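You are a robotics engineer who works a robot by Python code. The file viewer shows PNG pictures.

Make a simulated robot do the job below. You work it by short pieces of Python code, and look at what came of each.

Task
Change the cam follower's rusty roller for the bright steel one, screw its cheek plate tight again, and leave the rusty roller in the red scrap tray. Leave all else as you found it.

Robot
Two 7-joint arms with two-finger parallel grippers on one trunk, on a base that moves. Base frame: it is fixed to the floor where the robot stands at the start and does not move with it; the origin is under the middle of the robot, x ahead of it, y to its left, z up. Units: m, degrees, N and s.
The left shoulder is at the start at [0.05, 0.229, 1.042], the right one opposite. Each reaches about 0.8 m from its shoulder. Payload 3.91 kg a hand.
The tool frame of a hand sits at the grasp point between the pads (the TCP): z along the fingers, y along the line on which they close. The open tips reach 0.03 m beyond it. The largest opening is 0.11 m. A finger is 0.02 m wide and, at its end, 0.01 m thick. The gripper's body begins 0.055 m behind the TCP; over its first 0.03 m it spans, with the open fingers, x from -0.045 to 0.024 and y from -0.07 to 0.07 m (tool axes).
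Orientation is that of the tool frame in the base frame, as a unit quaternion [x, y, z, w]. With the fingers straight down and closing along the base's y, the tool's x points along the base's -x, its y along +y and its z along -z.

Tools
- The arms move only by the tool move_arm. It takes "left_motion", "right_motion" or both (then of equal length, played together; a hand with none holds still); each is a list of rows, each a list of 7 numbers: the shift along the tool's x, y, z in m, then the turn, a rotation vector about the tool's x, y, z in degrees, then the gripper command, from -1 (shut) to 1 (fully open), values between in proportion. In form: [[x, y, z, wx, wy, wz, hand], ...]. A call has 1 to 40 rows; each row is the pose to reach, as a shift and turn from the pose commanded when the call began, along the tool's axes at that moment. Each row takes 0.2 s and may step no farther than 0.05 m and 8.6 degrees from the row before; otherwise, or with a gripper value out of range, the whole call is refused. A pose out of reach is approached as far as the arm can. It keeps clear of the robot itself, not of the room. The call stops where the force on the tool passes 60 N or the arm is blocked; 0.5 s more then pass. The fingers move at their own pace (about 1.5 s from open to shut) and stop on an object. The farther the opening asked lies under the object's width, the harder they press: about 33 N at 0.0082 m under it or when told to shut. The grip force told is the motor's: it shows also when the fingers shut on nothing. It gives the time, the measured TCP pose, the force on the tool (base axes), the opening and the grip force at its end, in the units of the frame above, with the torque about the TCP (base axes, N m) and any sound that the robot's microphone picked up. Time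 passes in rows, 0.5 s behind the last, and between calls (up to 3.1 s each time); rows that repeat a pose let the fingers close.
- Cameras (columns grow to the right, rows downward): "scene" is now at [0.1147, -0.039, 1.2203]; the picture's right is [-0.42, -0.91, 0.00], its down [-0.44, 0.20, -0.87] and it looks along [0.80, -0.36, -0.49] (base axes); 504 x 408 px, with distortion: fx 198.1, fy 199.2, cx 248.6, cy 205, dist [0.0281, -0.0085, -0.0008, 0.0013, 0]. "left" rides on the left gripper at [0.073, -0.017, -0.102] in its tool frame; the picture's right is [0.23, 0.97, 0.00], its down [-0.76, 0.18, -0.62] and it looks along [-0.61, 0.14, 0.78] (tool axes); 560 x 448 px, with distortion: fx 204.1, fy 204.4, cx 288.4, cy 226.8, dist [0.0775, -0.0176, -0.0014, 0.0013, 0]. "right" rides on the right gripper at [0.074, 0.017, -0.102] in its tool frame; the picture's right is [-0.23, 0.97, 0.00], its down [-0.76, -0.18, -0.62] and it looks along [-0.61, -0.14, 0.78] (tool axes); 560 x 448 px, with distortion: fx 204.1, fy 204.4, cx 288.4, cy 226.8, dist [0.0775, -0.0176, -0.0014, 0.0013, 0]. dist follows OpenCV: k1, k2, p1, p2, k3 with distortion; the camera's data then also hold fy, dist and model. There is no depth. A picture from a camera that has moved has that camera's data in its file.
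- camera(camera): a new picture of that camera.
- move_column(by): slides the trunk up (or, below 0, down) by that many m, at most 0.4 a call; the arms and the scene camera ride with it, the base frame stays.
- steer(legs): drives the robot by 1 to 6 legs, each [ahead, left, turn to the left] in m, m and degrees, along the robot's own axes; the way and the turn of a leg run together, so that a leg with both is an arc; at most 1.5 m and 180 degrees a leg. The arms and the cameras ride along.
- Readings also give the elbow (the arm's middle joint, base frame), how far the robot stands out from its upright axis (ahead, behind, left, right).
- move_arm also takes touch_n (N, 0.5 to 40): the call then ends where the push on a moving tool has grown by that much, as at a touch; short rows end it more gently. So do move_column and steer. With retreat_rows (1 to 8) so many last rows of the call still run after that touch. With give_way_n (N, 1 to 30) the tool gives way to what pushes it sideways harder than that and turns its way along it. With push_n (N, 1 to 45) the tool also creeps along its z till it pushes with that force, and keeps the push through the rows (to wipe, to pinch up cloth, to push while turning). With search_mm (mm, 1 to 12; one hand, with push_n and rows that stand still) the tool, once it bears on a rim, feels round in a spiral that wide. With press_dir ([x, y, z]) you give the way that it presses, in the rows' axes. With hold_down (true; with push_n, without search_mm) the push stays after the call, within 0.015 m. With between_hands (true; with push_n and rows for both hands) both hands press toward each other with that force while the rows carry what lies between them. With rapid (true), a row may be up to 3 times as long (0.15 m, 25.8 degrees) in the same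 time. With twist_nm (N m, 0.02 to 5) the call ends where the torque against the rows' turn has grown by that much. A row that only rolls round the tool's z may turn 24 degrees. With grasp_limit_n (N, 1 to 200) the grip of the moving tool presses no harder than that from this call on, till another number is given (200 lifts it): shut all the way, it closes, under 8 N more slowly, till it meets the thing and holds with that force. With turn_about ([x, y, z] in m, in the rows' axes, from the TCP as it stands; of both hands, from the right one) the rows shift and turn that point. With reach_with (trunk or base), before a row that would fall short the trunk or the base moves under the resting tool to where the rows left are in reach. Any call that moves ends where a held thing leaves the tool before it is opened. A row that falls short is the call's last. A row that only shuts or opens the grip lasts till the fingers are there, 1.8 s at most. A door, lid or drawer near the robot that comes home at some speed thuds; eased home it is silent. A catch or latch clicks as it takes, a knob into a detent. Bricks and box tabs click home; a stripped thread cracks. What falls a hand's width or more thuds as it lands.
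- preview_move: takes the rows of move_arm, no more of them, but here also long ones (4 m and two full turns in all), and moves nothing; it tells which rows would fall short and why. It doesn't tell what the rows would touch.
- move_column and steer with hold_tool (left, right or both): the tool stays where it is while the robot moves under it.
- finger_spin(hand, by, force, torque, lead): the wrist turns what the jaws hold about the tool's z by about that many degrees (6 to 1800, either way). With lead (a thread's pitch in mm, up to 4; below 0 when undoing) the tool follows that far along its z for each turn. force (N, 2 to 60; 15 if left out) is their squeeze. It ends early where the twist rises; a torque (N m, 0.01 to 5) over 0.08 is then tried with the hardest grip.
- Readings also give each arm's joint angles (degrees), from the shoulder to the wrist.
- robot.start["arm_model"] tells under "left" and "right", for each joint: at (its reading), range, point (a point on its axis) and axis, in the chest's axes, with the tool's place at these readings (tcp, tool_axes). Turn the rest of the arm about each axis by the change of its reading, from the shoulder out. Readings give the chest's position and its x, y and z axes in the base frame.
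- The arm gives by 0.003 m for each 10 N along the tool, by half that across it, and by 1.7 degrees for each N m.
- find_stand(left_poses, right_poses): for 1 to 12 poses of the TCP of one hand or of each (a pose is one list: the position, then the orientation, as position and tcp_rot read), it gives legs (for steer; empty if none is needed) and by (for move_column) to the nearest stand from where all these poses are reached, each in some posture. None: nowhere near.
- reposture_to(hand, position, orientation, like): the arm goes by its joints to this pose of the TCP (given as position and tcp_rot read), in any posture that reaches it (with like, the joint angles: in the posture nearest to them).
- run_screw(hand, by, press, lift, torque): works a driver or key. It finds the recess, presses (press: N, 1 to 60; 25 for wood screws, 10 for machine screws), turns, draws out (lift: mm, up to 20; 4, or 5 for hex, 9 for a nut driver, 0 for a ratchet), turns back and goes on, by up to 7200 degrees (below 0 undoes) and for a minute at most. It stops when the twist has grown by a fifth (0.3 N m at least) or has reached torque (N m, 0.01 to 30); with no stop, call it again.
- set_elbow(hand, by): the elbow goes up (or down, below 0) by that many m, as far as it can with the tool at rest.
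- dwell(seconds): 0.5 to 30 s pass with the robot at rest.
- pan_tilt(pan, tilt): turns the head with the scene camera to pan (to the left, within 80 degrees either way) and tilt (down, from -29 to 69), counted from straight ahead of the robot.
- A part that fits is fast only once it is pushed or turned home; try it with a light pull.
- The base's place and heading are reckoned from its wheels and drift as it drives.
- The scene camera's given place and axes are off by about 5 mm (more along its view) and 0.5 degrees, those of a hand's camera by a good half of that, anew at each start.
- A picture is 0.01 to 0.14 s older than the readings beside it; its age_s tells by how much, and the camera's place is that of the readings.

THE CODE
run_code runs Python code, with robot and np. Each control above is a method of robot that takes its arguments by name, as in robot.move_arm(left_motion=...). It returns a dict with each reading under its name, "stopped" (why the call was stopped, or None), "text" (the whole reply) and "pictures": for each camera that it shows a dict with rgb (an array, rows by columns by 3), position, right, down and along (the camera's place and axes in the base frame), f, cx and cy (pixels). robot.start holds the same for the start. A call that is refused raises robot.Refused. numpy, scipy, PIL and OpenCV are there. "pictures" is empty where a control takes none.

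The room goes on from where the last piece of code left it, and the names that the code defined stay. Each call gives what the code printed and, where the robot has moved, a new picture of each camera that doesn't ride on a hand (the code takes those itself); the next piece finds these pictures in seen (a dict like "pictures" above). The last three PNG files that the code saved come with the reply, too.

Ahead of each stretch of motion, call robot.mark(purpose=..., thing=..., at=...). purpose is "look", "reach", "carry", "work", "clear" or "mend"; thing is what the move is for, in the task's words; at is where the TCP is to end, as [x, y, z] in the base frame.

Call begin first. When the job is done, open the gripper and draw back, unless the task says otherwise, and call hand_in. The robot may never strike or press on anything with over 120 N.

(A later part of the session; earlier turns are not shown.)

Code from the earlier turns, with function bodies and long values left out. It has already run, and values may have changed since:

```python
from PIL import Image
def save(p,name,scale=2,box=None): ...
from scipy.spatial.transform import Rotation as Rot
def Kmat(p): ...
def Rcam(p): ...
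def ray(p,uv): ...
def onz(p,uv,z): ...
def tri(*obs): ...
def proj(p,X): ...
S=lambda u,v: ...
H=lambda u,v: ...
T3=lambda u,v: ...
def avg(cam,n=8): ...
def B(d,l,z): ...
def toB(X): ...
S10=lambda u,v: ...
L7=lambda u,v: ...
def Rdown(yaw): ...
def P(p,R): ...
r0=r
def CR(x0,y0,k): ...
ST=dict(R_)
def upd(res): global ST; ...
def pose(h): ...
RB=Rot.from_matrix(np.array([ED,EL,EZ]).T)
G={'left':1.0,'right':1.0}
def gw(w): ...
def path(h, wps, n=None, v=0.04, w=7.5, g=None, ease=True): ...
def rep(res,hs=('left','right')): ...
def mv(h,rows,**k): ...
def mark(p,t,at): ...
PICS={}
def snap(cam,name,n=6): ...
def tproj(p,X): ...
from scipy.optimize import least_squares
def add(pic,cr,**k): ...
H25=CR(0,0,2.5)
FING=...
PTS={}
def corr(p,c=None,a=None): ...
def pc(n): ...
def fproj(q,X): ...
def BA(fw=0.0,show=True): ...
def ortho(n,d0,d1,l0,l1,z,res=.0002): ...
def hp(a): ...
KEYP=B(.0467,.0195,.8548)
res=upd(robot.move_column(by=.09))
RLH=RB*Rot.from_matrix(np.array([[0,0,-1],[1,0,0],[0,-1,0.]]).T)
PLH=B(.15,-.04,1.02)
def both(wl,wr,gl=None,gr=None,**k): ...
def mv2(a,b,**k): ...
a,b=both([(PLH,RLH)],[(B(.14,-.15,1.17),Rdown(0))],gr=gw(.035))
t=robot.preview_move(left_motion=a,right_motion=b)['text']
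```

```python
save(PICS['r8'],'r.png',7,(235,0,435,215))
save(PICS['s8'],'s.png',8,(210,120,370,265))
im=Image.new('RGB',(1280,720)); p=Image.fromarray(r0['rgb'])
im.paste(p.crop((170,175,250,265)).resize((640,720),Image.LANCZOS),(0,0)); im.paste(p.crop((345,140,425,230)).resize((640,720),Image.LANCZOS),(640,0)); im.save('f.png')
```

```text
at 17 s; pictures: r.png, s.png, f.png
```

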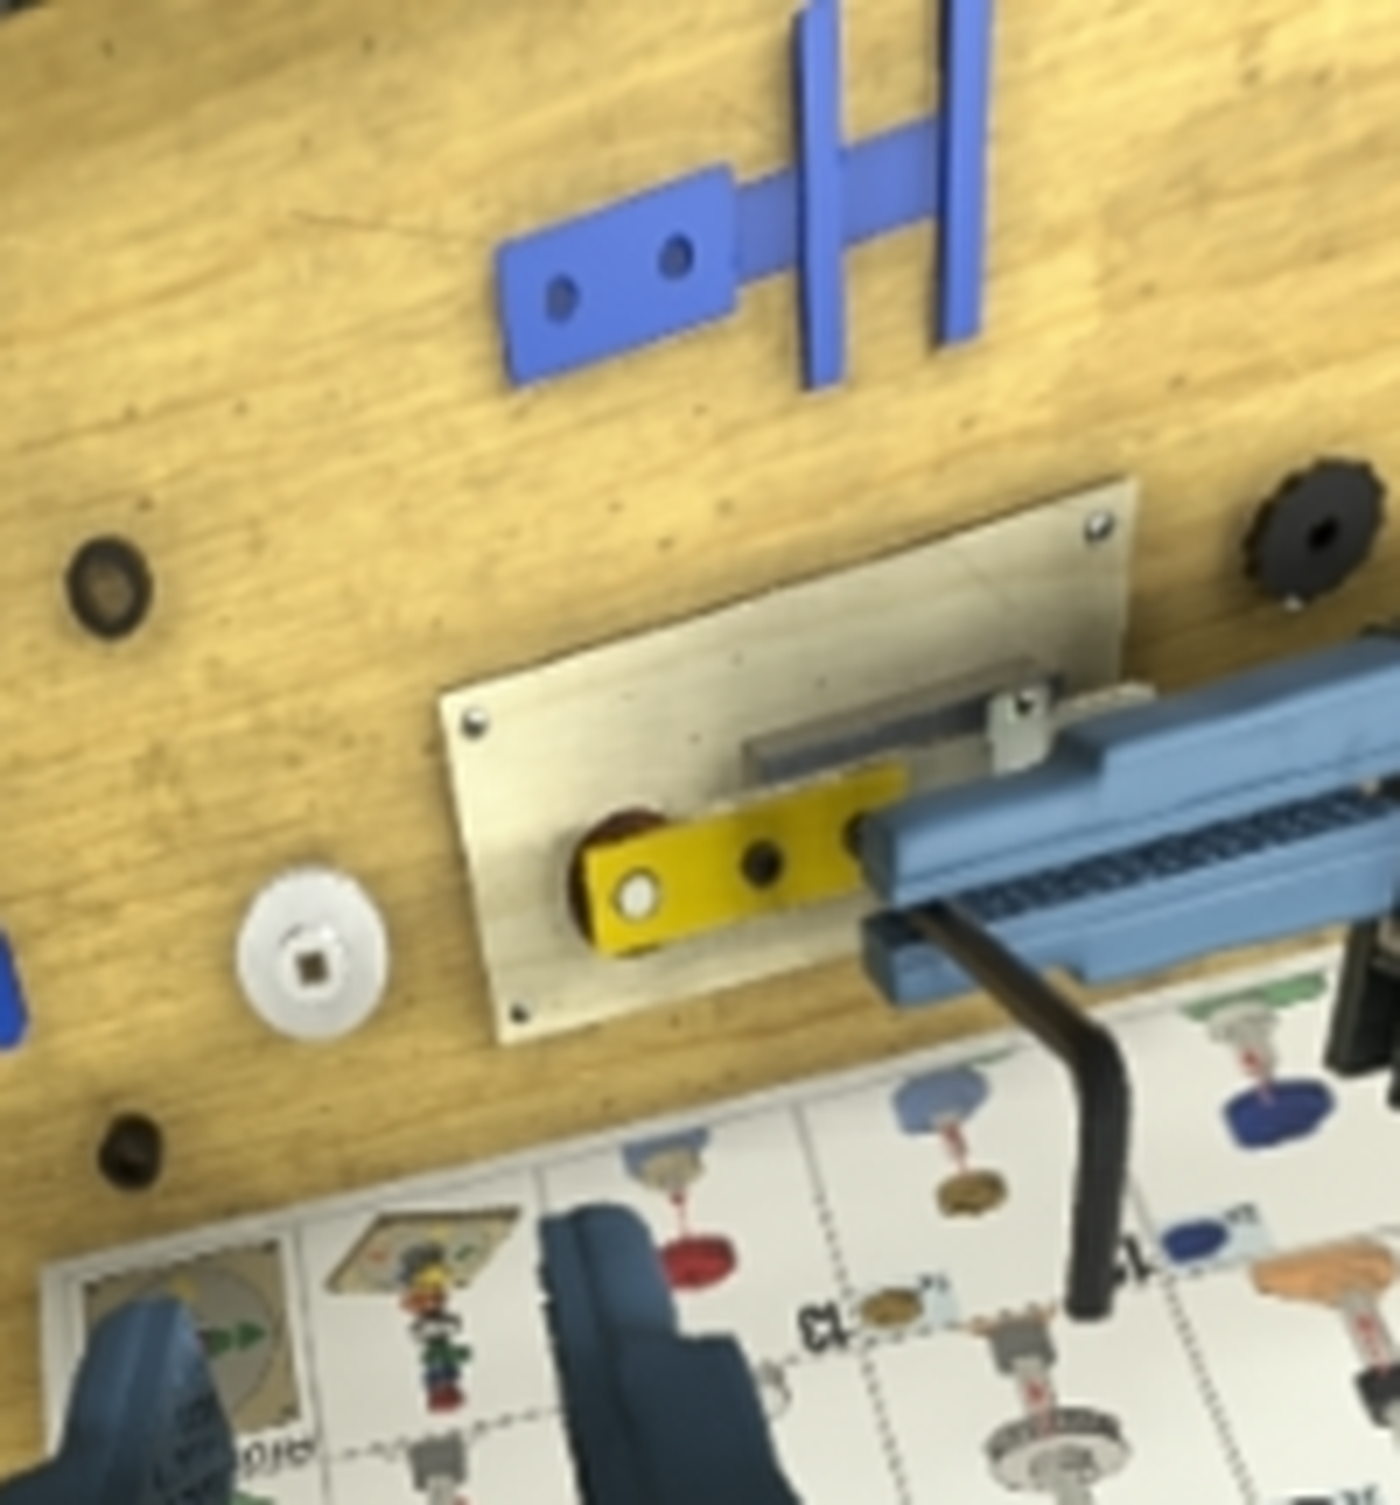

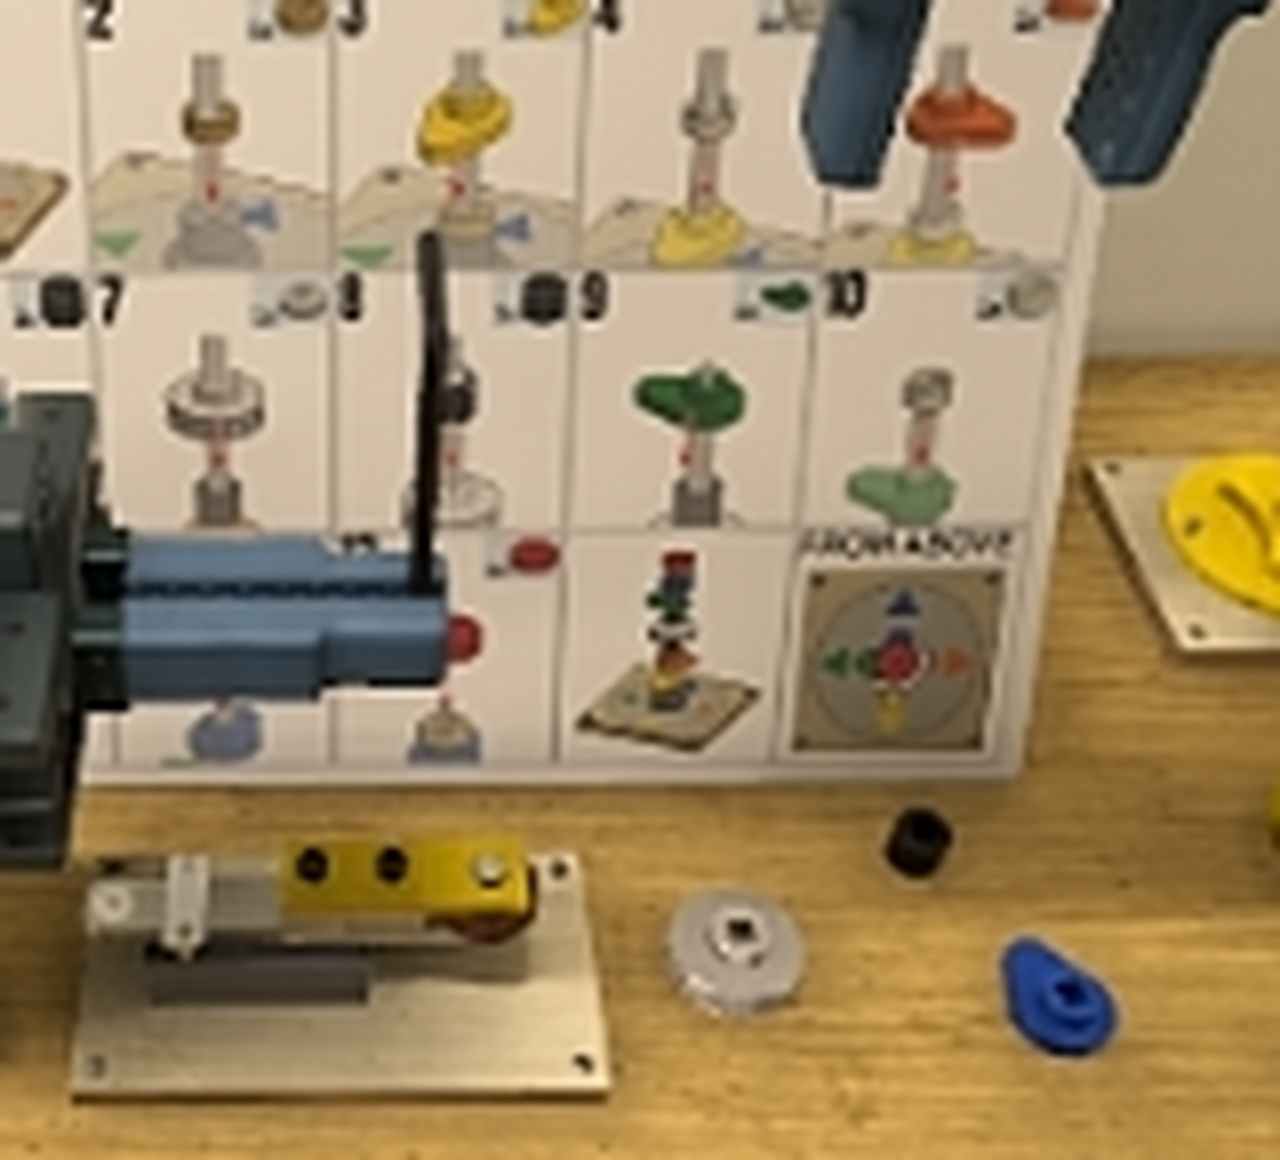

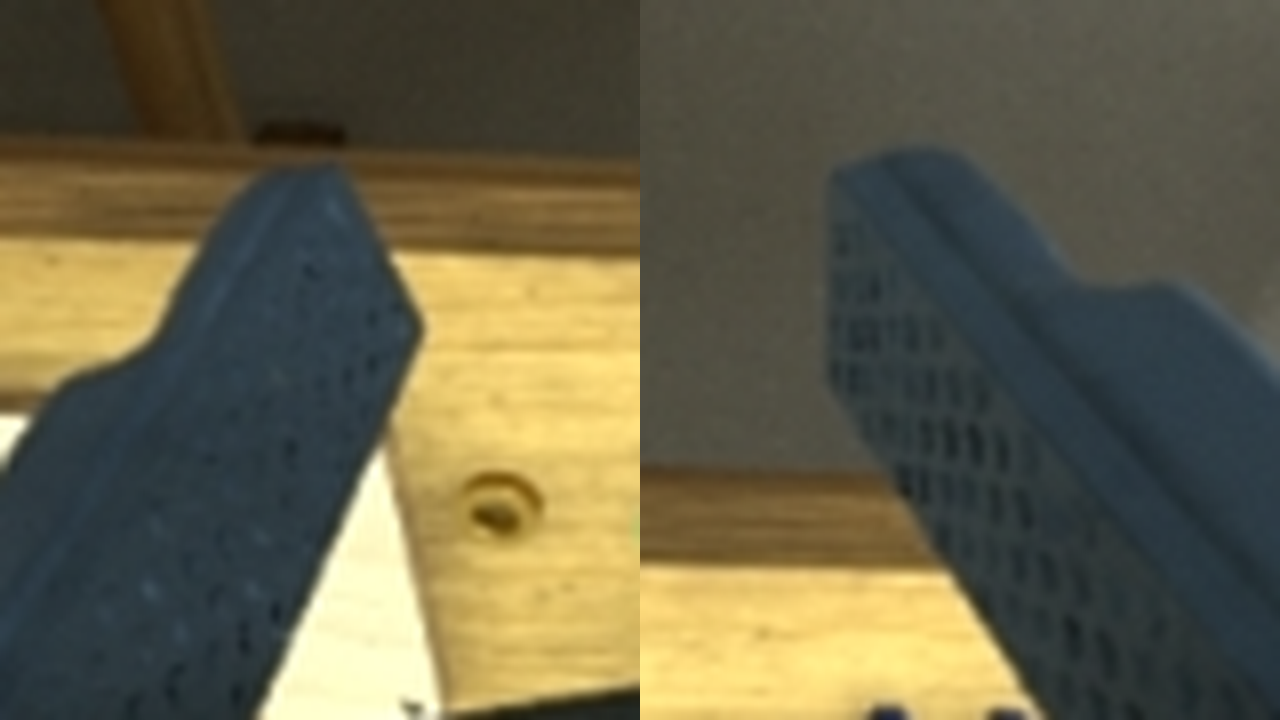

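```python
add('r8',CR(235,0,7),h2=(561,298),h1=(676,255),rFR=(500,245),rBR=(513,388),cFL=(1137,477),cFR=(440,696),cBR=(502,1045),bFL=(1099,527),bFR=(474,722),bBR=(522,1013),scR=(762,865),pin=(637,895),plFR=(585,850),plBR=(602,958),plFL=(907,762),knob=(1322,535),gdisc=(311,967),sp1=(737,658),sp2=(824,682),sp3=(696,738),t1=(725,508),t2=(665,543),t3=(701,411),t4=(968,423),b1BL=(979,338),b1BR=(945,348),b2BL=(845,382),b2BR=(811,391),Kend=(1088,1312),Kcor=(1105,1052),Klow=(925,912))
add('r8',H25,g1=(389,196),g2=(469,345),g3=(285,390),green=(547,219),blue=(570,348),cardBR=(602,452))
add('s8',CR(210,120,8),scL=(311,860),scR=(391,860),pin=(489,869),bBR=(559,869),bFR=(582,1062),bFL=(97,1064),cFR=(610,1088),cFL=(72,1090),plFR=(528,902),piv=(114,903),gdisc=(740,932),blue=(1070,992),Kend=(429,236),Kcor=(436,325),Klow=(421,590))
F8=CR(170,175,8);F9=CR(345-80,140,8)
FING+=[('r2',[.01,-.055,.03],F8(337,160)),('r2',[-.01,-.055,.03],F8(427,328)),('r2',[.01,.055,.03],F9(828,172)),('r2',[-.01,.055,.03],F9(825,383)),('r8',[.01,.0174,.03],CR(235,0,7)(541,1218)),('r8',[.01,-.0174,.03],CR(235,0,7)(181,1297)),('r8',[-.01,-.0174,.03],CR(235,0,7)(236,1445))]
BA(1.0,show=('scL','scR','pin','ktip','kdot','kshort','h2','cFL','Kend','Kcor','Klow','t1','t2','t3','t4','b1BL','b2BR'))
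p,R=pose('left')
for n in ('Kend','Kcor','Klow'): print(n,R.inv().apply(PTS[n]-p))
```

```text
scene [-5.3  2.2 -4.4] [-0.1  -0.71  0.23] sd [1.2 1.7 0.9]
left [ 0.8 -3.   0. ] [ 0.3   0.07 -0.1 ] sd [0.5 0.4 0.7]
right [-2.1  3.1  1.7] [ 0.09  0.27 -0.16] sd [0.5 0.5 0.7]
l2 rms 0.19 []
l3 rms 0.21 []
l4 rms 0.17 []
l5 rms 0.13 []
r2 rms 0.18 []
r8 rms 0.19 []
s2 rms 0.3 [('gdisc', array([-0.1, -1.2]))]
s7 rms 0.18 []
s8 rms 0.2 []
fing [[-1.0, -2.1], [-0.9, -1.3], [-0.1, -0.5], [-1.8, -0.5], [2.6, 1.2], [0.6, 1.1], [-0.1, 1.7], [-0.9, -1.1], [-0.3, -0.1], [-1.0, -2.0], [-1.2, -0.9], [-1.3, 1.5], [1.1, 0.7], [1.2, 2.9]]
scL [ 0.1735 -0.0371  0.8882]
scR [ 0.1735 -0.0613  0.8877]
pin [ 0.1736 -0.091   0.8834]
cFL [0.1277 0.0391 0.8304]
h2 [ 0.0637 -0.089   0.8267]
ktip [0.046  0.0328 0.8296]
kshort [ 0.0795 -0.0579  0.8304]
kdot [ 0.0464 -0.0142  0.832 ]
b1BL [0.0934 0.0029 0.8262]
b2BR [ 0.0934 -0.0344  0.8268]
t1 [ 0.11   -0.0536  0.8179]
t2 [ 0.1132 -0.0686  0.8178]
t3 [ 0.0906 -0.0582  0.8186]
t4 [0.1088 0.0038 0.8179]
Kend [ 0.1826 -0.0634  1.0979]
Kcor [ 0.1472 -0.0646  1.0996]
Klow [ 0.1495 -0.064   1.0265]
Kend [-0.0767  0.0328  0.024 ]
Kcor [-0.0784 -0.0026  0.0252]
Klow [-0.0052 -0.0001  0.0245]
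at 17 s; pictures: none, as the robot has not moved
```

```python
PRH=B(.1525,-.0641,1.083)
rows=path('right',[(B(.152,-.0641,1.148),Rdown(1)),(PRH,Rdown(1))],v=.025,g=gw(.024))
t=robot.preview_move(right_motion=rows)['text']; print(t)
if t.startswith('every row'):
    mark('reach','hex key',PRH)
    mv('right',rows); rep(ST,('left',))
    snap('right','r9'); save(PICS['r9'],'r.png',7,(210,130,390,290))
    snap('scene','s9'); save(PICS['s9'],'s.png',6,(180,60,350,230))
    snap('left','l9'); save(PICS['l9'],'l.png',6,(215,150,365,290))
```

```text
right hand would fall short: row 1, 2, 3, 4, 5, 6, 7, 8 (row 1: joint 2 at its end (1 is at the shoulder); short by 0.02 m and 1.0 degrees; another posture of the arm reaches the last pose; with reach_with the robot looks for a place from which the rows are in reach)
at 17 s; pictures: scene
```

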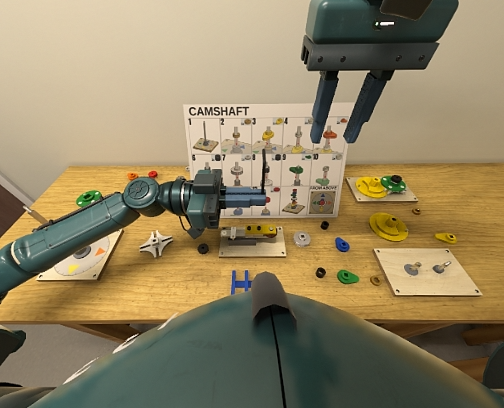

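```python
AM=robot.start['arm_model']
def fk(h,q):
    m=AM[h]; R=np.eye(3); t=np.zeros(3); pts=[]
    for i in range(7):
        a=np.array(m['axis'][i]);a/=np.linalg.norm(a);p=np.array(m['point'][i]); pts.append(R@p+t)
        Ri=Rot.from_rotvec(a*np.radians(q[i]-m['at'][i])).as_matrix(); t=R@(p-Ri@p)+t; R=R@Ri
    Cx=np.array(ST['chest axes']).T; c=np.array(ST['chest position'])
    return c+Cx@(R@np.array(m['tcp'])+t),Rot.from_matrix(Cx@R@np.array(m['tool_axes']).T),[c+Cx@p for p in pts]
def ik(h,p,R,q0,ez=None):
    lo,hi=np.array(AM[h]['range']).T
    def f(q):
        a,b,pts=fk(h,q); return np.r_[(a-p)*1000,(R.inv()*b).as_rotvec()*300,(q-q0)*.005,0 if ez is None else (pts[3][2]-ez)*50]
    so=least_squares(f,np.clip(q0,lo+.1,hi-.1),bounds=(lo,hi)); return so.x,np.abs(so.fun[:6]).max()
q0=np.array(ST['right_joint angles']); print(toB(fk('right',q0)[0]))
PT=B(.152,-.0641,1.155)
for seed in ([127,33,-90,105,-54,100,-104],[127,33,-90,105,126,-100,76],[105,25,84,107,-107,-97,60],[105,25,84,107,73,97,-100]):
    q1,e=ik('right',PT,Rdown(1),np.array(seed,float)); print(q1.round(0),e,toB(fk('right',q1)[2][3]))
    if e<1:
        for t in np.linspace(0,1,11):
            a,b,pts=fk('right',q0+(q1-q0)*t); print('   ',toB(a).round(3),RB.inv().apply(b.apply([0,0,1])).round(2),toB(pts[3]).round(2))
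```

```text
[ 0.141  -0.1512  1.1723]
[ 125.   18.  -91.   96.  -56.   96. -101.] 8.40559045700573e-05 [ 0.0833 -0.354   1.3045]
    [ 0.141 -0.151  1.172] [-0.  0. -1.] [ 0.05 -0.43  1.3 ]
    [ 0.164 -0.256  1.208] [ 0.11 -0.01 -0.99] [-0.03 -0.49  1.32]
    [ 0.156 -0.355  1.227] [ 0.19  0.08 -0.98] [-0.1  -0.54  1.29]
    [ 0.14  -0.425  1.214] [ 0.25  0.25 -0.94] [-0.15 -0.57  1.24]
    [ 0.139 -0.451  1.179] [ 0.27  0.45 -0.85] [-0.16 -0.59  1.17]
    [ 0.16  -0.427  1.147] [ 0.22  0.64 -0.74] [-0.12 -0.59  1.11]
    [ 0.189 -0.36   1.136] [ 0.09  0.75 -0.66] [-0.06 -0.57  1.08]
    [ 0.203 -0.267  1.148] [-0.07  0.74 -0.67] [ 0.01 -0.53  1.09]
    [ 0.192 -0.173  1.163] [-0.19  0.6  -0.78] [ 0.07 -0.48  1.14]
    [ 0.167 -0.1    1.165] [-0.16  0.34 -0.93] [ 0.1  -0.42  1.22]
    [ 0.152 -0.064  1.155] [ 0.  0. -1.] [ 0.08 -0.35  1.3 ]
[125.  18. -91.  96. 124. -96.  79.] 8.418500274665064e-05 [ 0.0833 -0.3539  1.3045]
    [ 0.141 -0.151  1.172] [-0.  0. -1.] [ 0.05 -0.43  1.3 ]
    [ 0.149 -0.173  1.226] [ 0.03  0.43 -0.9 ] [-0.03 -0.49  1.32]
    [ 0.167 -0.214  1.314] [ 0.25  0.82 -0.52] [-0.1  -0.54  1.29]
    [ 0.184 -0.306  1.405] [0.48 0.87 0.07] [-0.15 -0.57  1.24]
    [ 0.207 -0.429  1.441] [0.63 0.57 0.53] [-0.16 -0.59  1.17]
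    [ 0.264 -0.507  1.402] [0.77 0.22 0.6 ] [-0.12 -0.59  1.11]
    [ 0.344 -0.468  1.334] [0.91 0.18 0.38] [-0.06 -0.57  1.08]
    [ 0.385 -0.319  1.282] [0.89 0.46 0.04] [ 0.01 -0.53  1.09]
    [ 0.34  -0.151  1.24 ] [ 0.6   0.71 -0.37] [ 0.07 -0.48  1.14]
    [ 0.241 -0.058  1.189] [ 0.23  0.55 -0.8 ] [ 0.1  -0.42  1.22]
    [ 0.152 -0.064  1.155] [ 0.  0. -1.] [ 0.08 -0.35  1.3 ]
[  96.   -1.   10.  144. -164. -115.  172.] 331.60973971741873 [ 0.1425 -0.2775  1.1825]
[104.  14. -66.  96. -72. 115. -91.] 0.0006295732702943369 [ 0.1309 -0.3333  1.2127]
    [ 0.141 -0.151  1.172] [-0.  0. -1.] [ 0.05 -0.43  1.3 ]
    [ 0.165 -0.259  1.207] [ 0.11 -0.02 -0.99] [-0.02 -0.49  1.31]
    [ 0.156 -0.361  1.224] [ 0.18  0.03 -0.98] [-0.09 -0.54  1.29]
    [ 0.136 -0.438  1.208] [ 0.21  0.16 -0.96] [-0.14 -0.57  1.23]
    [ 0.129 -0.473  1.167] [ 0.22  0.34 -0.91] [-0.15 -0.59  1.16]
    [ 0.145 -0.46   1.124] [ 0.18  0.52 -0.84] [-0.13 -0.58  1.1 ]
    [ 0.175 -0.404  1.1  ] [ 0.08  0.64 -0.77] [-0.07 -0.56  1.05]
    [ 0.201 -0.319  1.103] [-0.06  0.65 -0.76] [ 0.   -0.52  1.04]
    [ 0.205 -0.222  1.125] [-0.17  0.54 -0.82] [ 0.07 -0.47  1.07]
    [ 0.184 -0.132  1.147] [-0.16  0.31 -0.94] [ 0.12 -0.4   1.14]
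    [ 0.152 -0.064  1.155] [-0.  0. -1.] [ 0.13 -0.33  1.21]
at 17 s; pictures: none, as the robot has not moved
```

```python
PT=B(.152,-.0641,1.16)
mark('reach','hex key',PRH)
res=upd(robot.reposture_to(hand='right',position=list(map(float,PT)),orientation=list(map(float,Rdown(1).as_quat())),like=[125,18,-91,96,-56,96,-101])); rep(res)
snap('right','r9'); save(PICS['r9'],'r.png',6,(180,70,400,270))
print(proj(pc('r9'),[PTS[n] for n in ('Kend','Kcor','Klow')])*6-np.array([179.5,69.5])*6)
rows=path('right',[(PRH,Rdown(1))],v=.025,g=gw(.024))
print(robot.preview_move(right_motion=rows)['text'])
```

```text
Traceback (most recent call last):
  File "code21", line 4, in <module>
    res=upd(robot.reposture_to(hand='right',position=list(map(float,PT)),orientation=list(map(float,Rdown(1).as_quat())),like=[125,18,-91,96,-56,96,-101])); rep(res)
            ~~~~~~~~~~~~~~~~~~^^^^^^^^^^^^^^^^^^^^^^^^^^^^^^^^^^^^^^^^^^^^^^^^^^^^^^^^^^^^^^^^^^^^^^^^^^^^^^^^^^^^^^^^^^^^^^^^^^^^^^^^^^^^^^^^^^^^^^^^^^^^
Refused: it found no way there; nothing moved
at 17 s; pictures: scene
```

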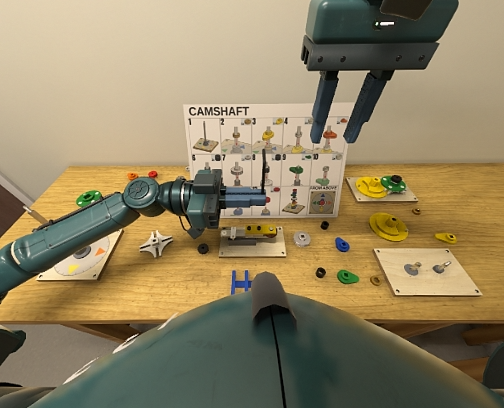

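```python
q1,e=ik('right',PT,Rdown(1),np.array([125,18,-91,96,-56,96,-101.]))
qm=q0+(q1-q0)*.6; pm,Rm,_=fk('right',qm)
fl=lambda a:[float(x) for x in a]
mark('reach','hex key',PRH)
res=upd(robot.reposture_to(hand='right',position=fl(pm),orientation=fl(Rm.as_quat()),like=fl(qm))); rep(res,('right',))
if np.abs(np.array(ST['right_joint angles'])-qm).max()<25:
    res=upd(robot.reposture_to(hand='right',position=fl(PT),orientation=fl(Rdown(1).as_quat()),like=fl(q1))); rep(res)
    snap('right','r9'); save(PICS['r9'],'r.png',6,(180,70,400,270))
    print(proj(pc('r9'),[PTS[n] for n in ('Kend','Kcor','Klow')])*6-np.array([179.5,69.5])*6)
    rows=path('right',[(PRH,Rdown(1))],v=.025,g=gw(.024))
    print(robot.preview_move(right_motion=rows)['text'])
```

```text
t 21.3 stopped None
right [ 0.1892 -0.3615  1.138 ] x [-0.79    0.4587  0.4068] z [ 0.0937  0.746  -0.6593] w 0.0348 0.1 F [-0.7  0.6  0.9] M [-0.05  0.01 -0.01] 
   q [76.9, 78.5, -50.4, 99.4, -46.4, 89.2, -109.4] elbow [-0.0867 -0.578   1.1276]
at 21 s; pictures: scene
```

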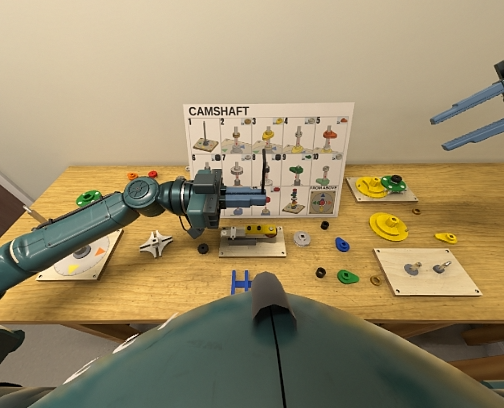

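```python
qa=np.array(ST['right_joint angles']); ok=True
for t in np.linspace(0,1,11):
    a,b,pts=fk('right',qa+(q1-qa)*t); tip=toB(a+b.apply([0,0,.03])); print(tip.round(3),end=' ')
    if tip[1]>-.13 and tip[2]<1.118: ok=False
print(ok)
if ok:
    res=upd(robot.reposture_to(hand='right',position=fl(PT),orientation=fl(Rdown(1).as_quat()),like=fl(q1))); rep(res)
    snap('right','r9'); save(PICS['r9'],'r.png',6,(180,70,400,270))
    print(proj(pc('r9'),[PTS[n] for n in ('Kend','Kcor','Klow')])*6-np.array([179.5,69.5])*6)
    rows=path('right',[(PRH,Rdown(1))],v=.025,g=gw(.024))
    print(robot.preview_move(right_motion=rows)['text'])
```

```text
[ 0.192 -0.339  1.118] [ 0.198 -0.305  1.121] [ 0.201 -0.27   1.125] [ 0.201 -0.236  1.129] [ 0.198 -0.203  1.133] [ 0.192 -0.171  1.136] [ 0.184 -0.143  1.138] [ 0.175 -0.117  1.138] [ 0.167 -0.096  1.136] [ 0.159 -0.078  1.133] [ 0.152 -0.064  1.13 ] True
t 23.9 stopped None
left [ 0.1495 -0.0399  1.0213] x [-0.002  -0.0003 -1.    ] z [-0.0018 -1.      0.0003] w 0.0043 32.6 F [ 0.2 -0.1  0.2] M [-0.01 -0.01 -0.02] 
   q [42.4, 48.4, -56.9, 121.0, 134.7, -30.7, -70.4] elbow [-0.0107  0.3993  0.9786]
right [ 0.1526 -0.0643  1.1598] x [-0.9999 -0.0163  0.0022] z [-0.0023  0.0017 -1.    ] w 0.0348 0.1 F [1.2 0.1 0. ] M [ 0.01 -0.01 -0.04] 
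   q [124.0, 17.9, -89.5, 95.5, -56.5, 97.2, -100.9] elbow [ 0.0858 -0.3567  1.3002]
[[706.3242 798.9371]
 [652.5029 589.2466]
 [657.5708 440.7098]]
every row is in reach
at 24 s; pictures: scene, r.png
```

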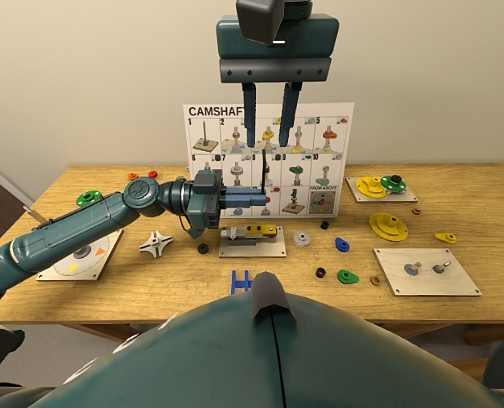

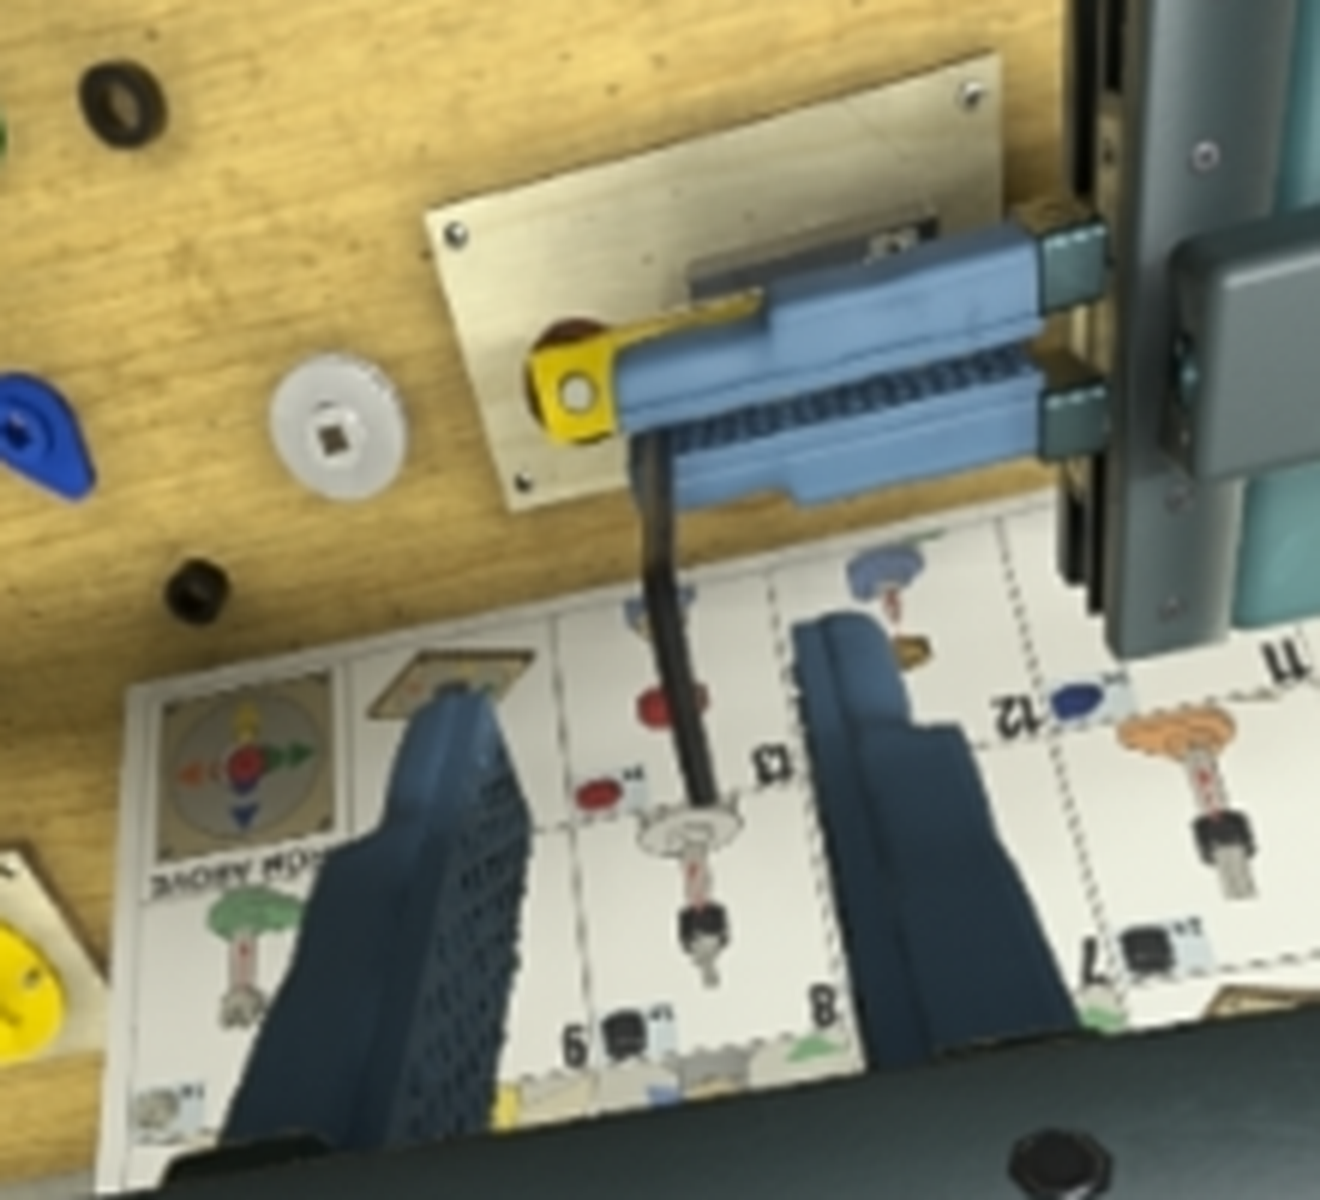

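```python
add('r9',CR(180,70,6),cFL=(999,51),cFR=(423,213),cBR=(510,513),bFL=(970,96),bFR=(456,236),bBR=(526,484),pin=(577,393),plFR=(531,352),plBR=(556,444),gdisc=(333,439),t1=(661,60),t2=(613,90),cardBR=(128,688))
mark('reach','hex key',PRH)
mv('right',path('right',[(PRH,Rdown(1))],v=.025,g=gw(.02)))
snap('right','r10'); save(PICS['r10'],'r.png',8,(230,130,360,290))
snap('scene','s10'); save(PICS['s10'],'s.png',8,(210,110,330,220))
snap('left','l10'); save(PICS['l10'],'l.png',6,(215,150,365,290))
p,R=pose('right'); print([R.inv().apply(PTS[n]-p) for n in ('Kend','Kcor','Klow')])
```

```text
t 25.3 stopped None
right [ 0.1534 -0.0641  1.0842] x [-0.9999 -0.0163  0.0022] z [-0.0023  0.0017 -1.    ] w 0.0196 0.0 F [ 0.2  0.5 -1. ] M [-0.01  0.04  0.  ] 
   q [117.0, 19.3, -93.4, 103.9, -63.8, 89.4, -97.1] elbow [ 0.1036 -0.3622  1.2691]
  >> right joints allow a turn about the tool's z of: [310.0, -80.0]
[array([-0.0291,  0.0002, -0.0138]), array([ 0.0063, -0.0004, -0.0154]), array([0.0038, 0.0001, 0.0577])]
at 25 s; pictures: scene, r.png, s.png, l.png
```

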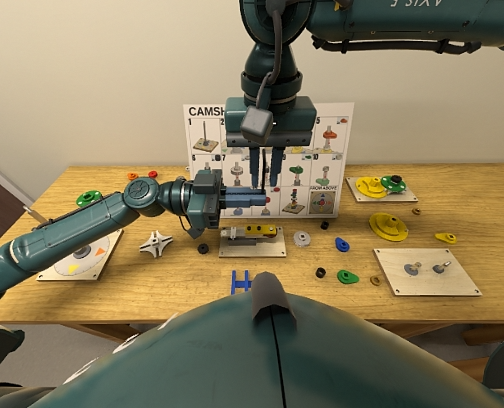

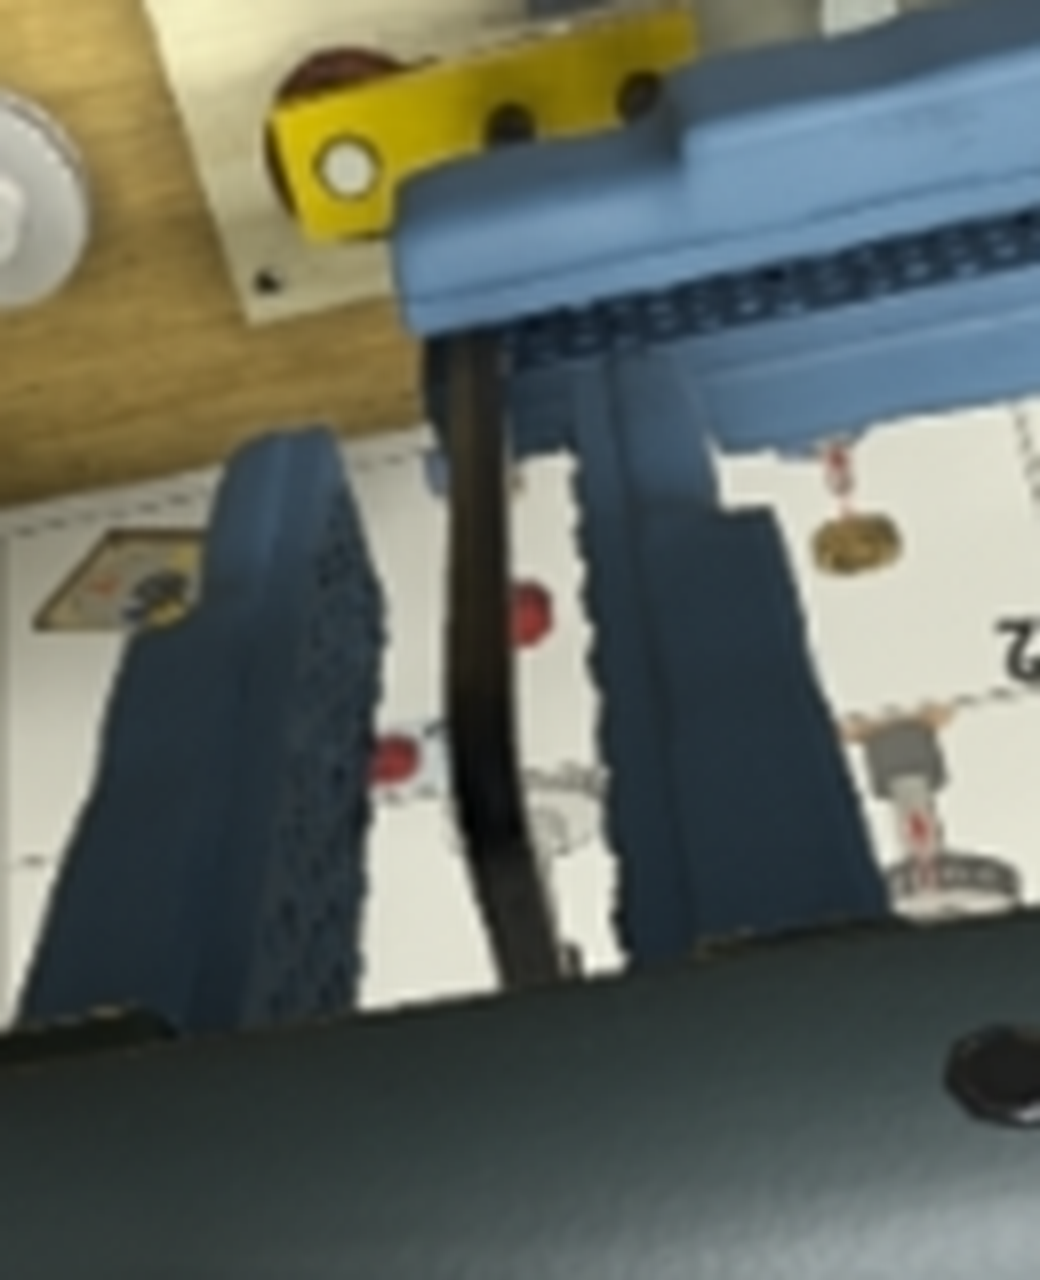

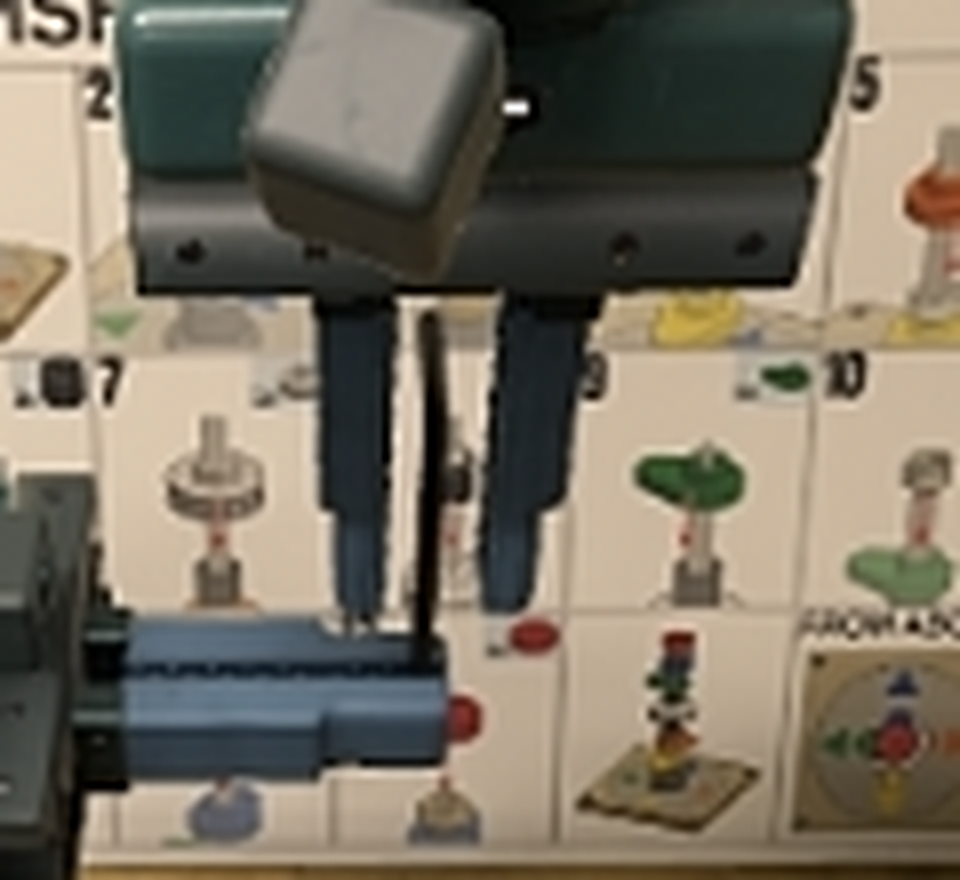

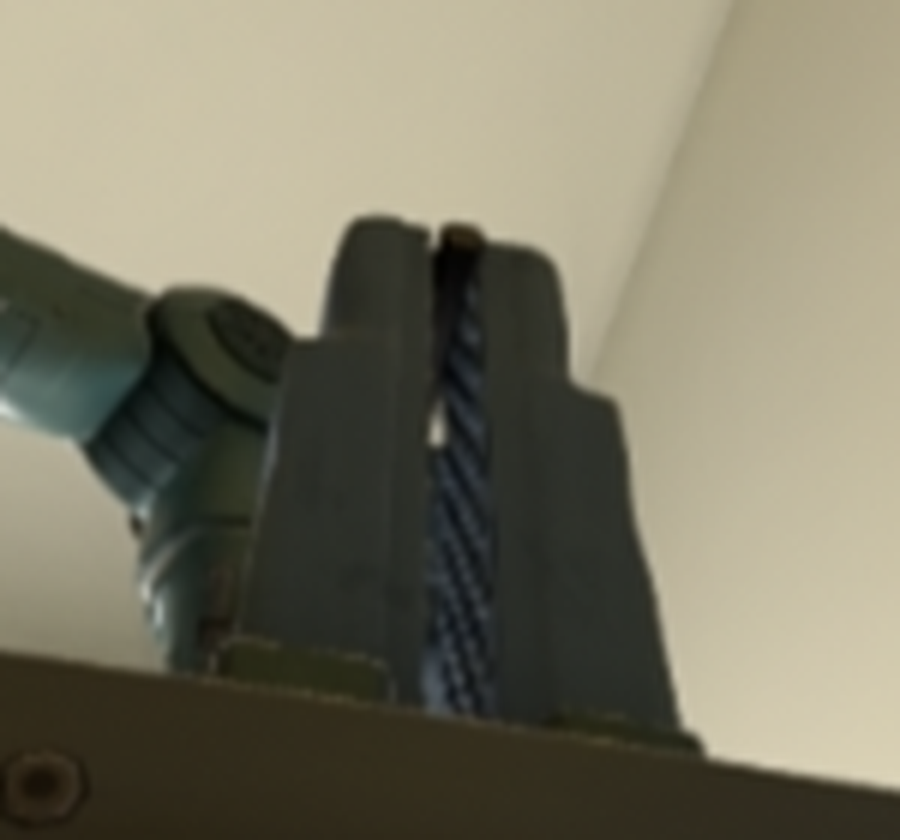

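```python
add('r10',CR(230,130,8),pin=(349,168),plFR=(274,108),plBR=(309,243),bBR=(270,279),cBR=(252,324),plFL=(694,8))
HO=dict(left=pose('left'),right=pose('right'))
mv('right',[[0,0,0,0,0,0,-1]]); rep(ST,('left',))
snap('right','r11')
if ST['right_gripper_force']>25 and ST['right_gripper_width']>.001:
    PLW=B(.17,.20,1.02)
    mark('clear','hex key',PLW)
    mv('left',[[0,0,0,0,0,0,gw(.02)]])
    rows=path('left',[(B(.15,-.005,1.025),RLH),(PLW,Rdown(-90))],g=gw(.04))
    t=robot.preview_move(left_motion=rows)['text']; print(t)
    if t.startswith('every row'):
        mv('left',rows)
        snap('right','r12'); snap('scene','s12'); snap('left','l12')
        TIP=np.array([.0039,0,.0765])
        PR=B(.1735,-.0371,.888+.012)-Rdown(-90).apply(TIP)
        rows=path('right',[(PR,Rdown(-90))])
        t=robot.preview_move(right_motion=rows)['text']; print(t)
        save(PICS['r12'],'r.png',8,(230,110,360,240)); save(PICS['s12'],'s.png',8,(210,130,330,260)); save(PICS['l12'],'l.png',2.5)
```

```text
t 26.1 stopped None
right [ 0.1533 -0.0636  1.0841] x [-0.9999 -0.0163  0.0005] z [-0.0006  0.004  -1.    ] w 0.0044 32.9 F [ 0.1  1.1 -0.2] M [0.1  0.01 0.  ] 
   q [117.0, 19.3, -93.4, 103.9, -63.8, 89.3, -97.1] elbow [ 0.1036 -0.3622  1.2691]
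  >> right joints allow a turn about the tool's z of: [310.0, -80.0]
t 26.1 stopped None
left [ 0.1491 -0.0403  1.0225] x [-0.002  -0.0003 -1.    ] z [-0.0018 -1.      0.0003] w 0.0043 32.9 F [-0.2 -2.  -0.5] M [0.04 0.   0.02] 
   q [42.6, 48.3, -57.0, 121.0, 134.5, -30.5, -70.2] elbow [-0.0079  0.4003  0.9792]
  >> right joints allow a turn about the tool's z of: [310.0, -80.0]
t 26.7 stopped None
left [ 0.1494 -0.04    1.022 ] x [-0.0011  0.0009 -1.    ] z [ 0.0013 -1.     -0.0009] w 0.0203 0.1 F [ 0.2 -0.3  0.5] M [0.01 0.   0.02] 
   q [42.5, 48.5, -56.9, 121.0, 134.7, -30.7, -70.3] elbow [-0.0084  0.4033  0.9793]
  >> left joints allow a turn about the tool's z of: [120.0, -260.0]
every row is in reach
t 30.3 stopped None
left [0.1694 0.2014 1.0189] x [0.0024 1.     0.0008] z [ 0.0056  0.0007 -1.    ] w 0.0402 0.1 F [ 0.3  0.2 -1.2] M [-0.01  0.03  0.  ] 
   q [84.9, 59.4, -67.8, 118.9, 96.1, -106.6, -30.2] elbow [0.0076 0.4379 1.1208]
  >> left joints allow a turn about the tool's z of: [140.0, -200.0]
every row is in reach
at 30 s; pictures: scene, r.png, s.png, l.png
```

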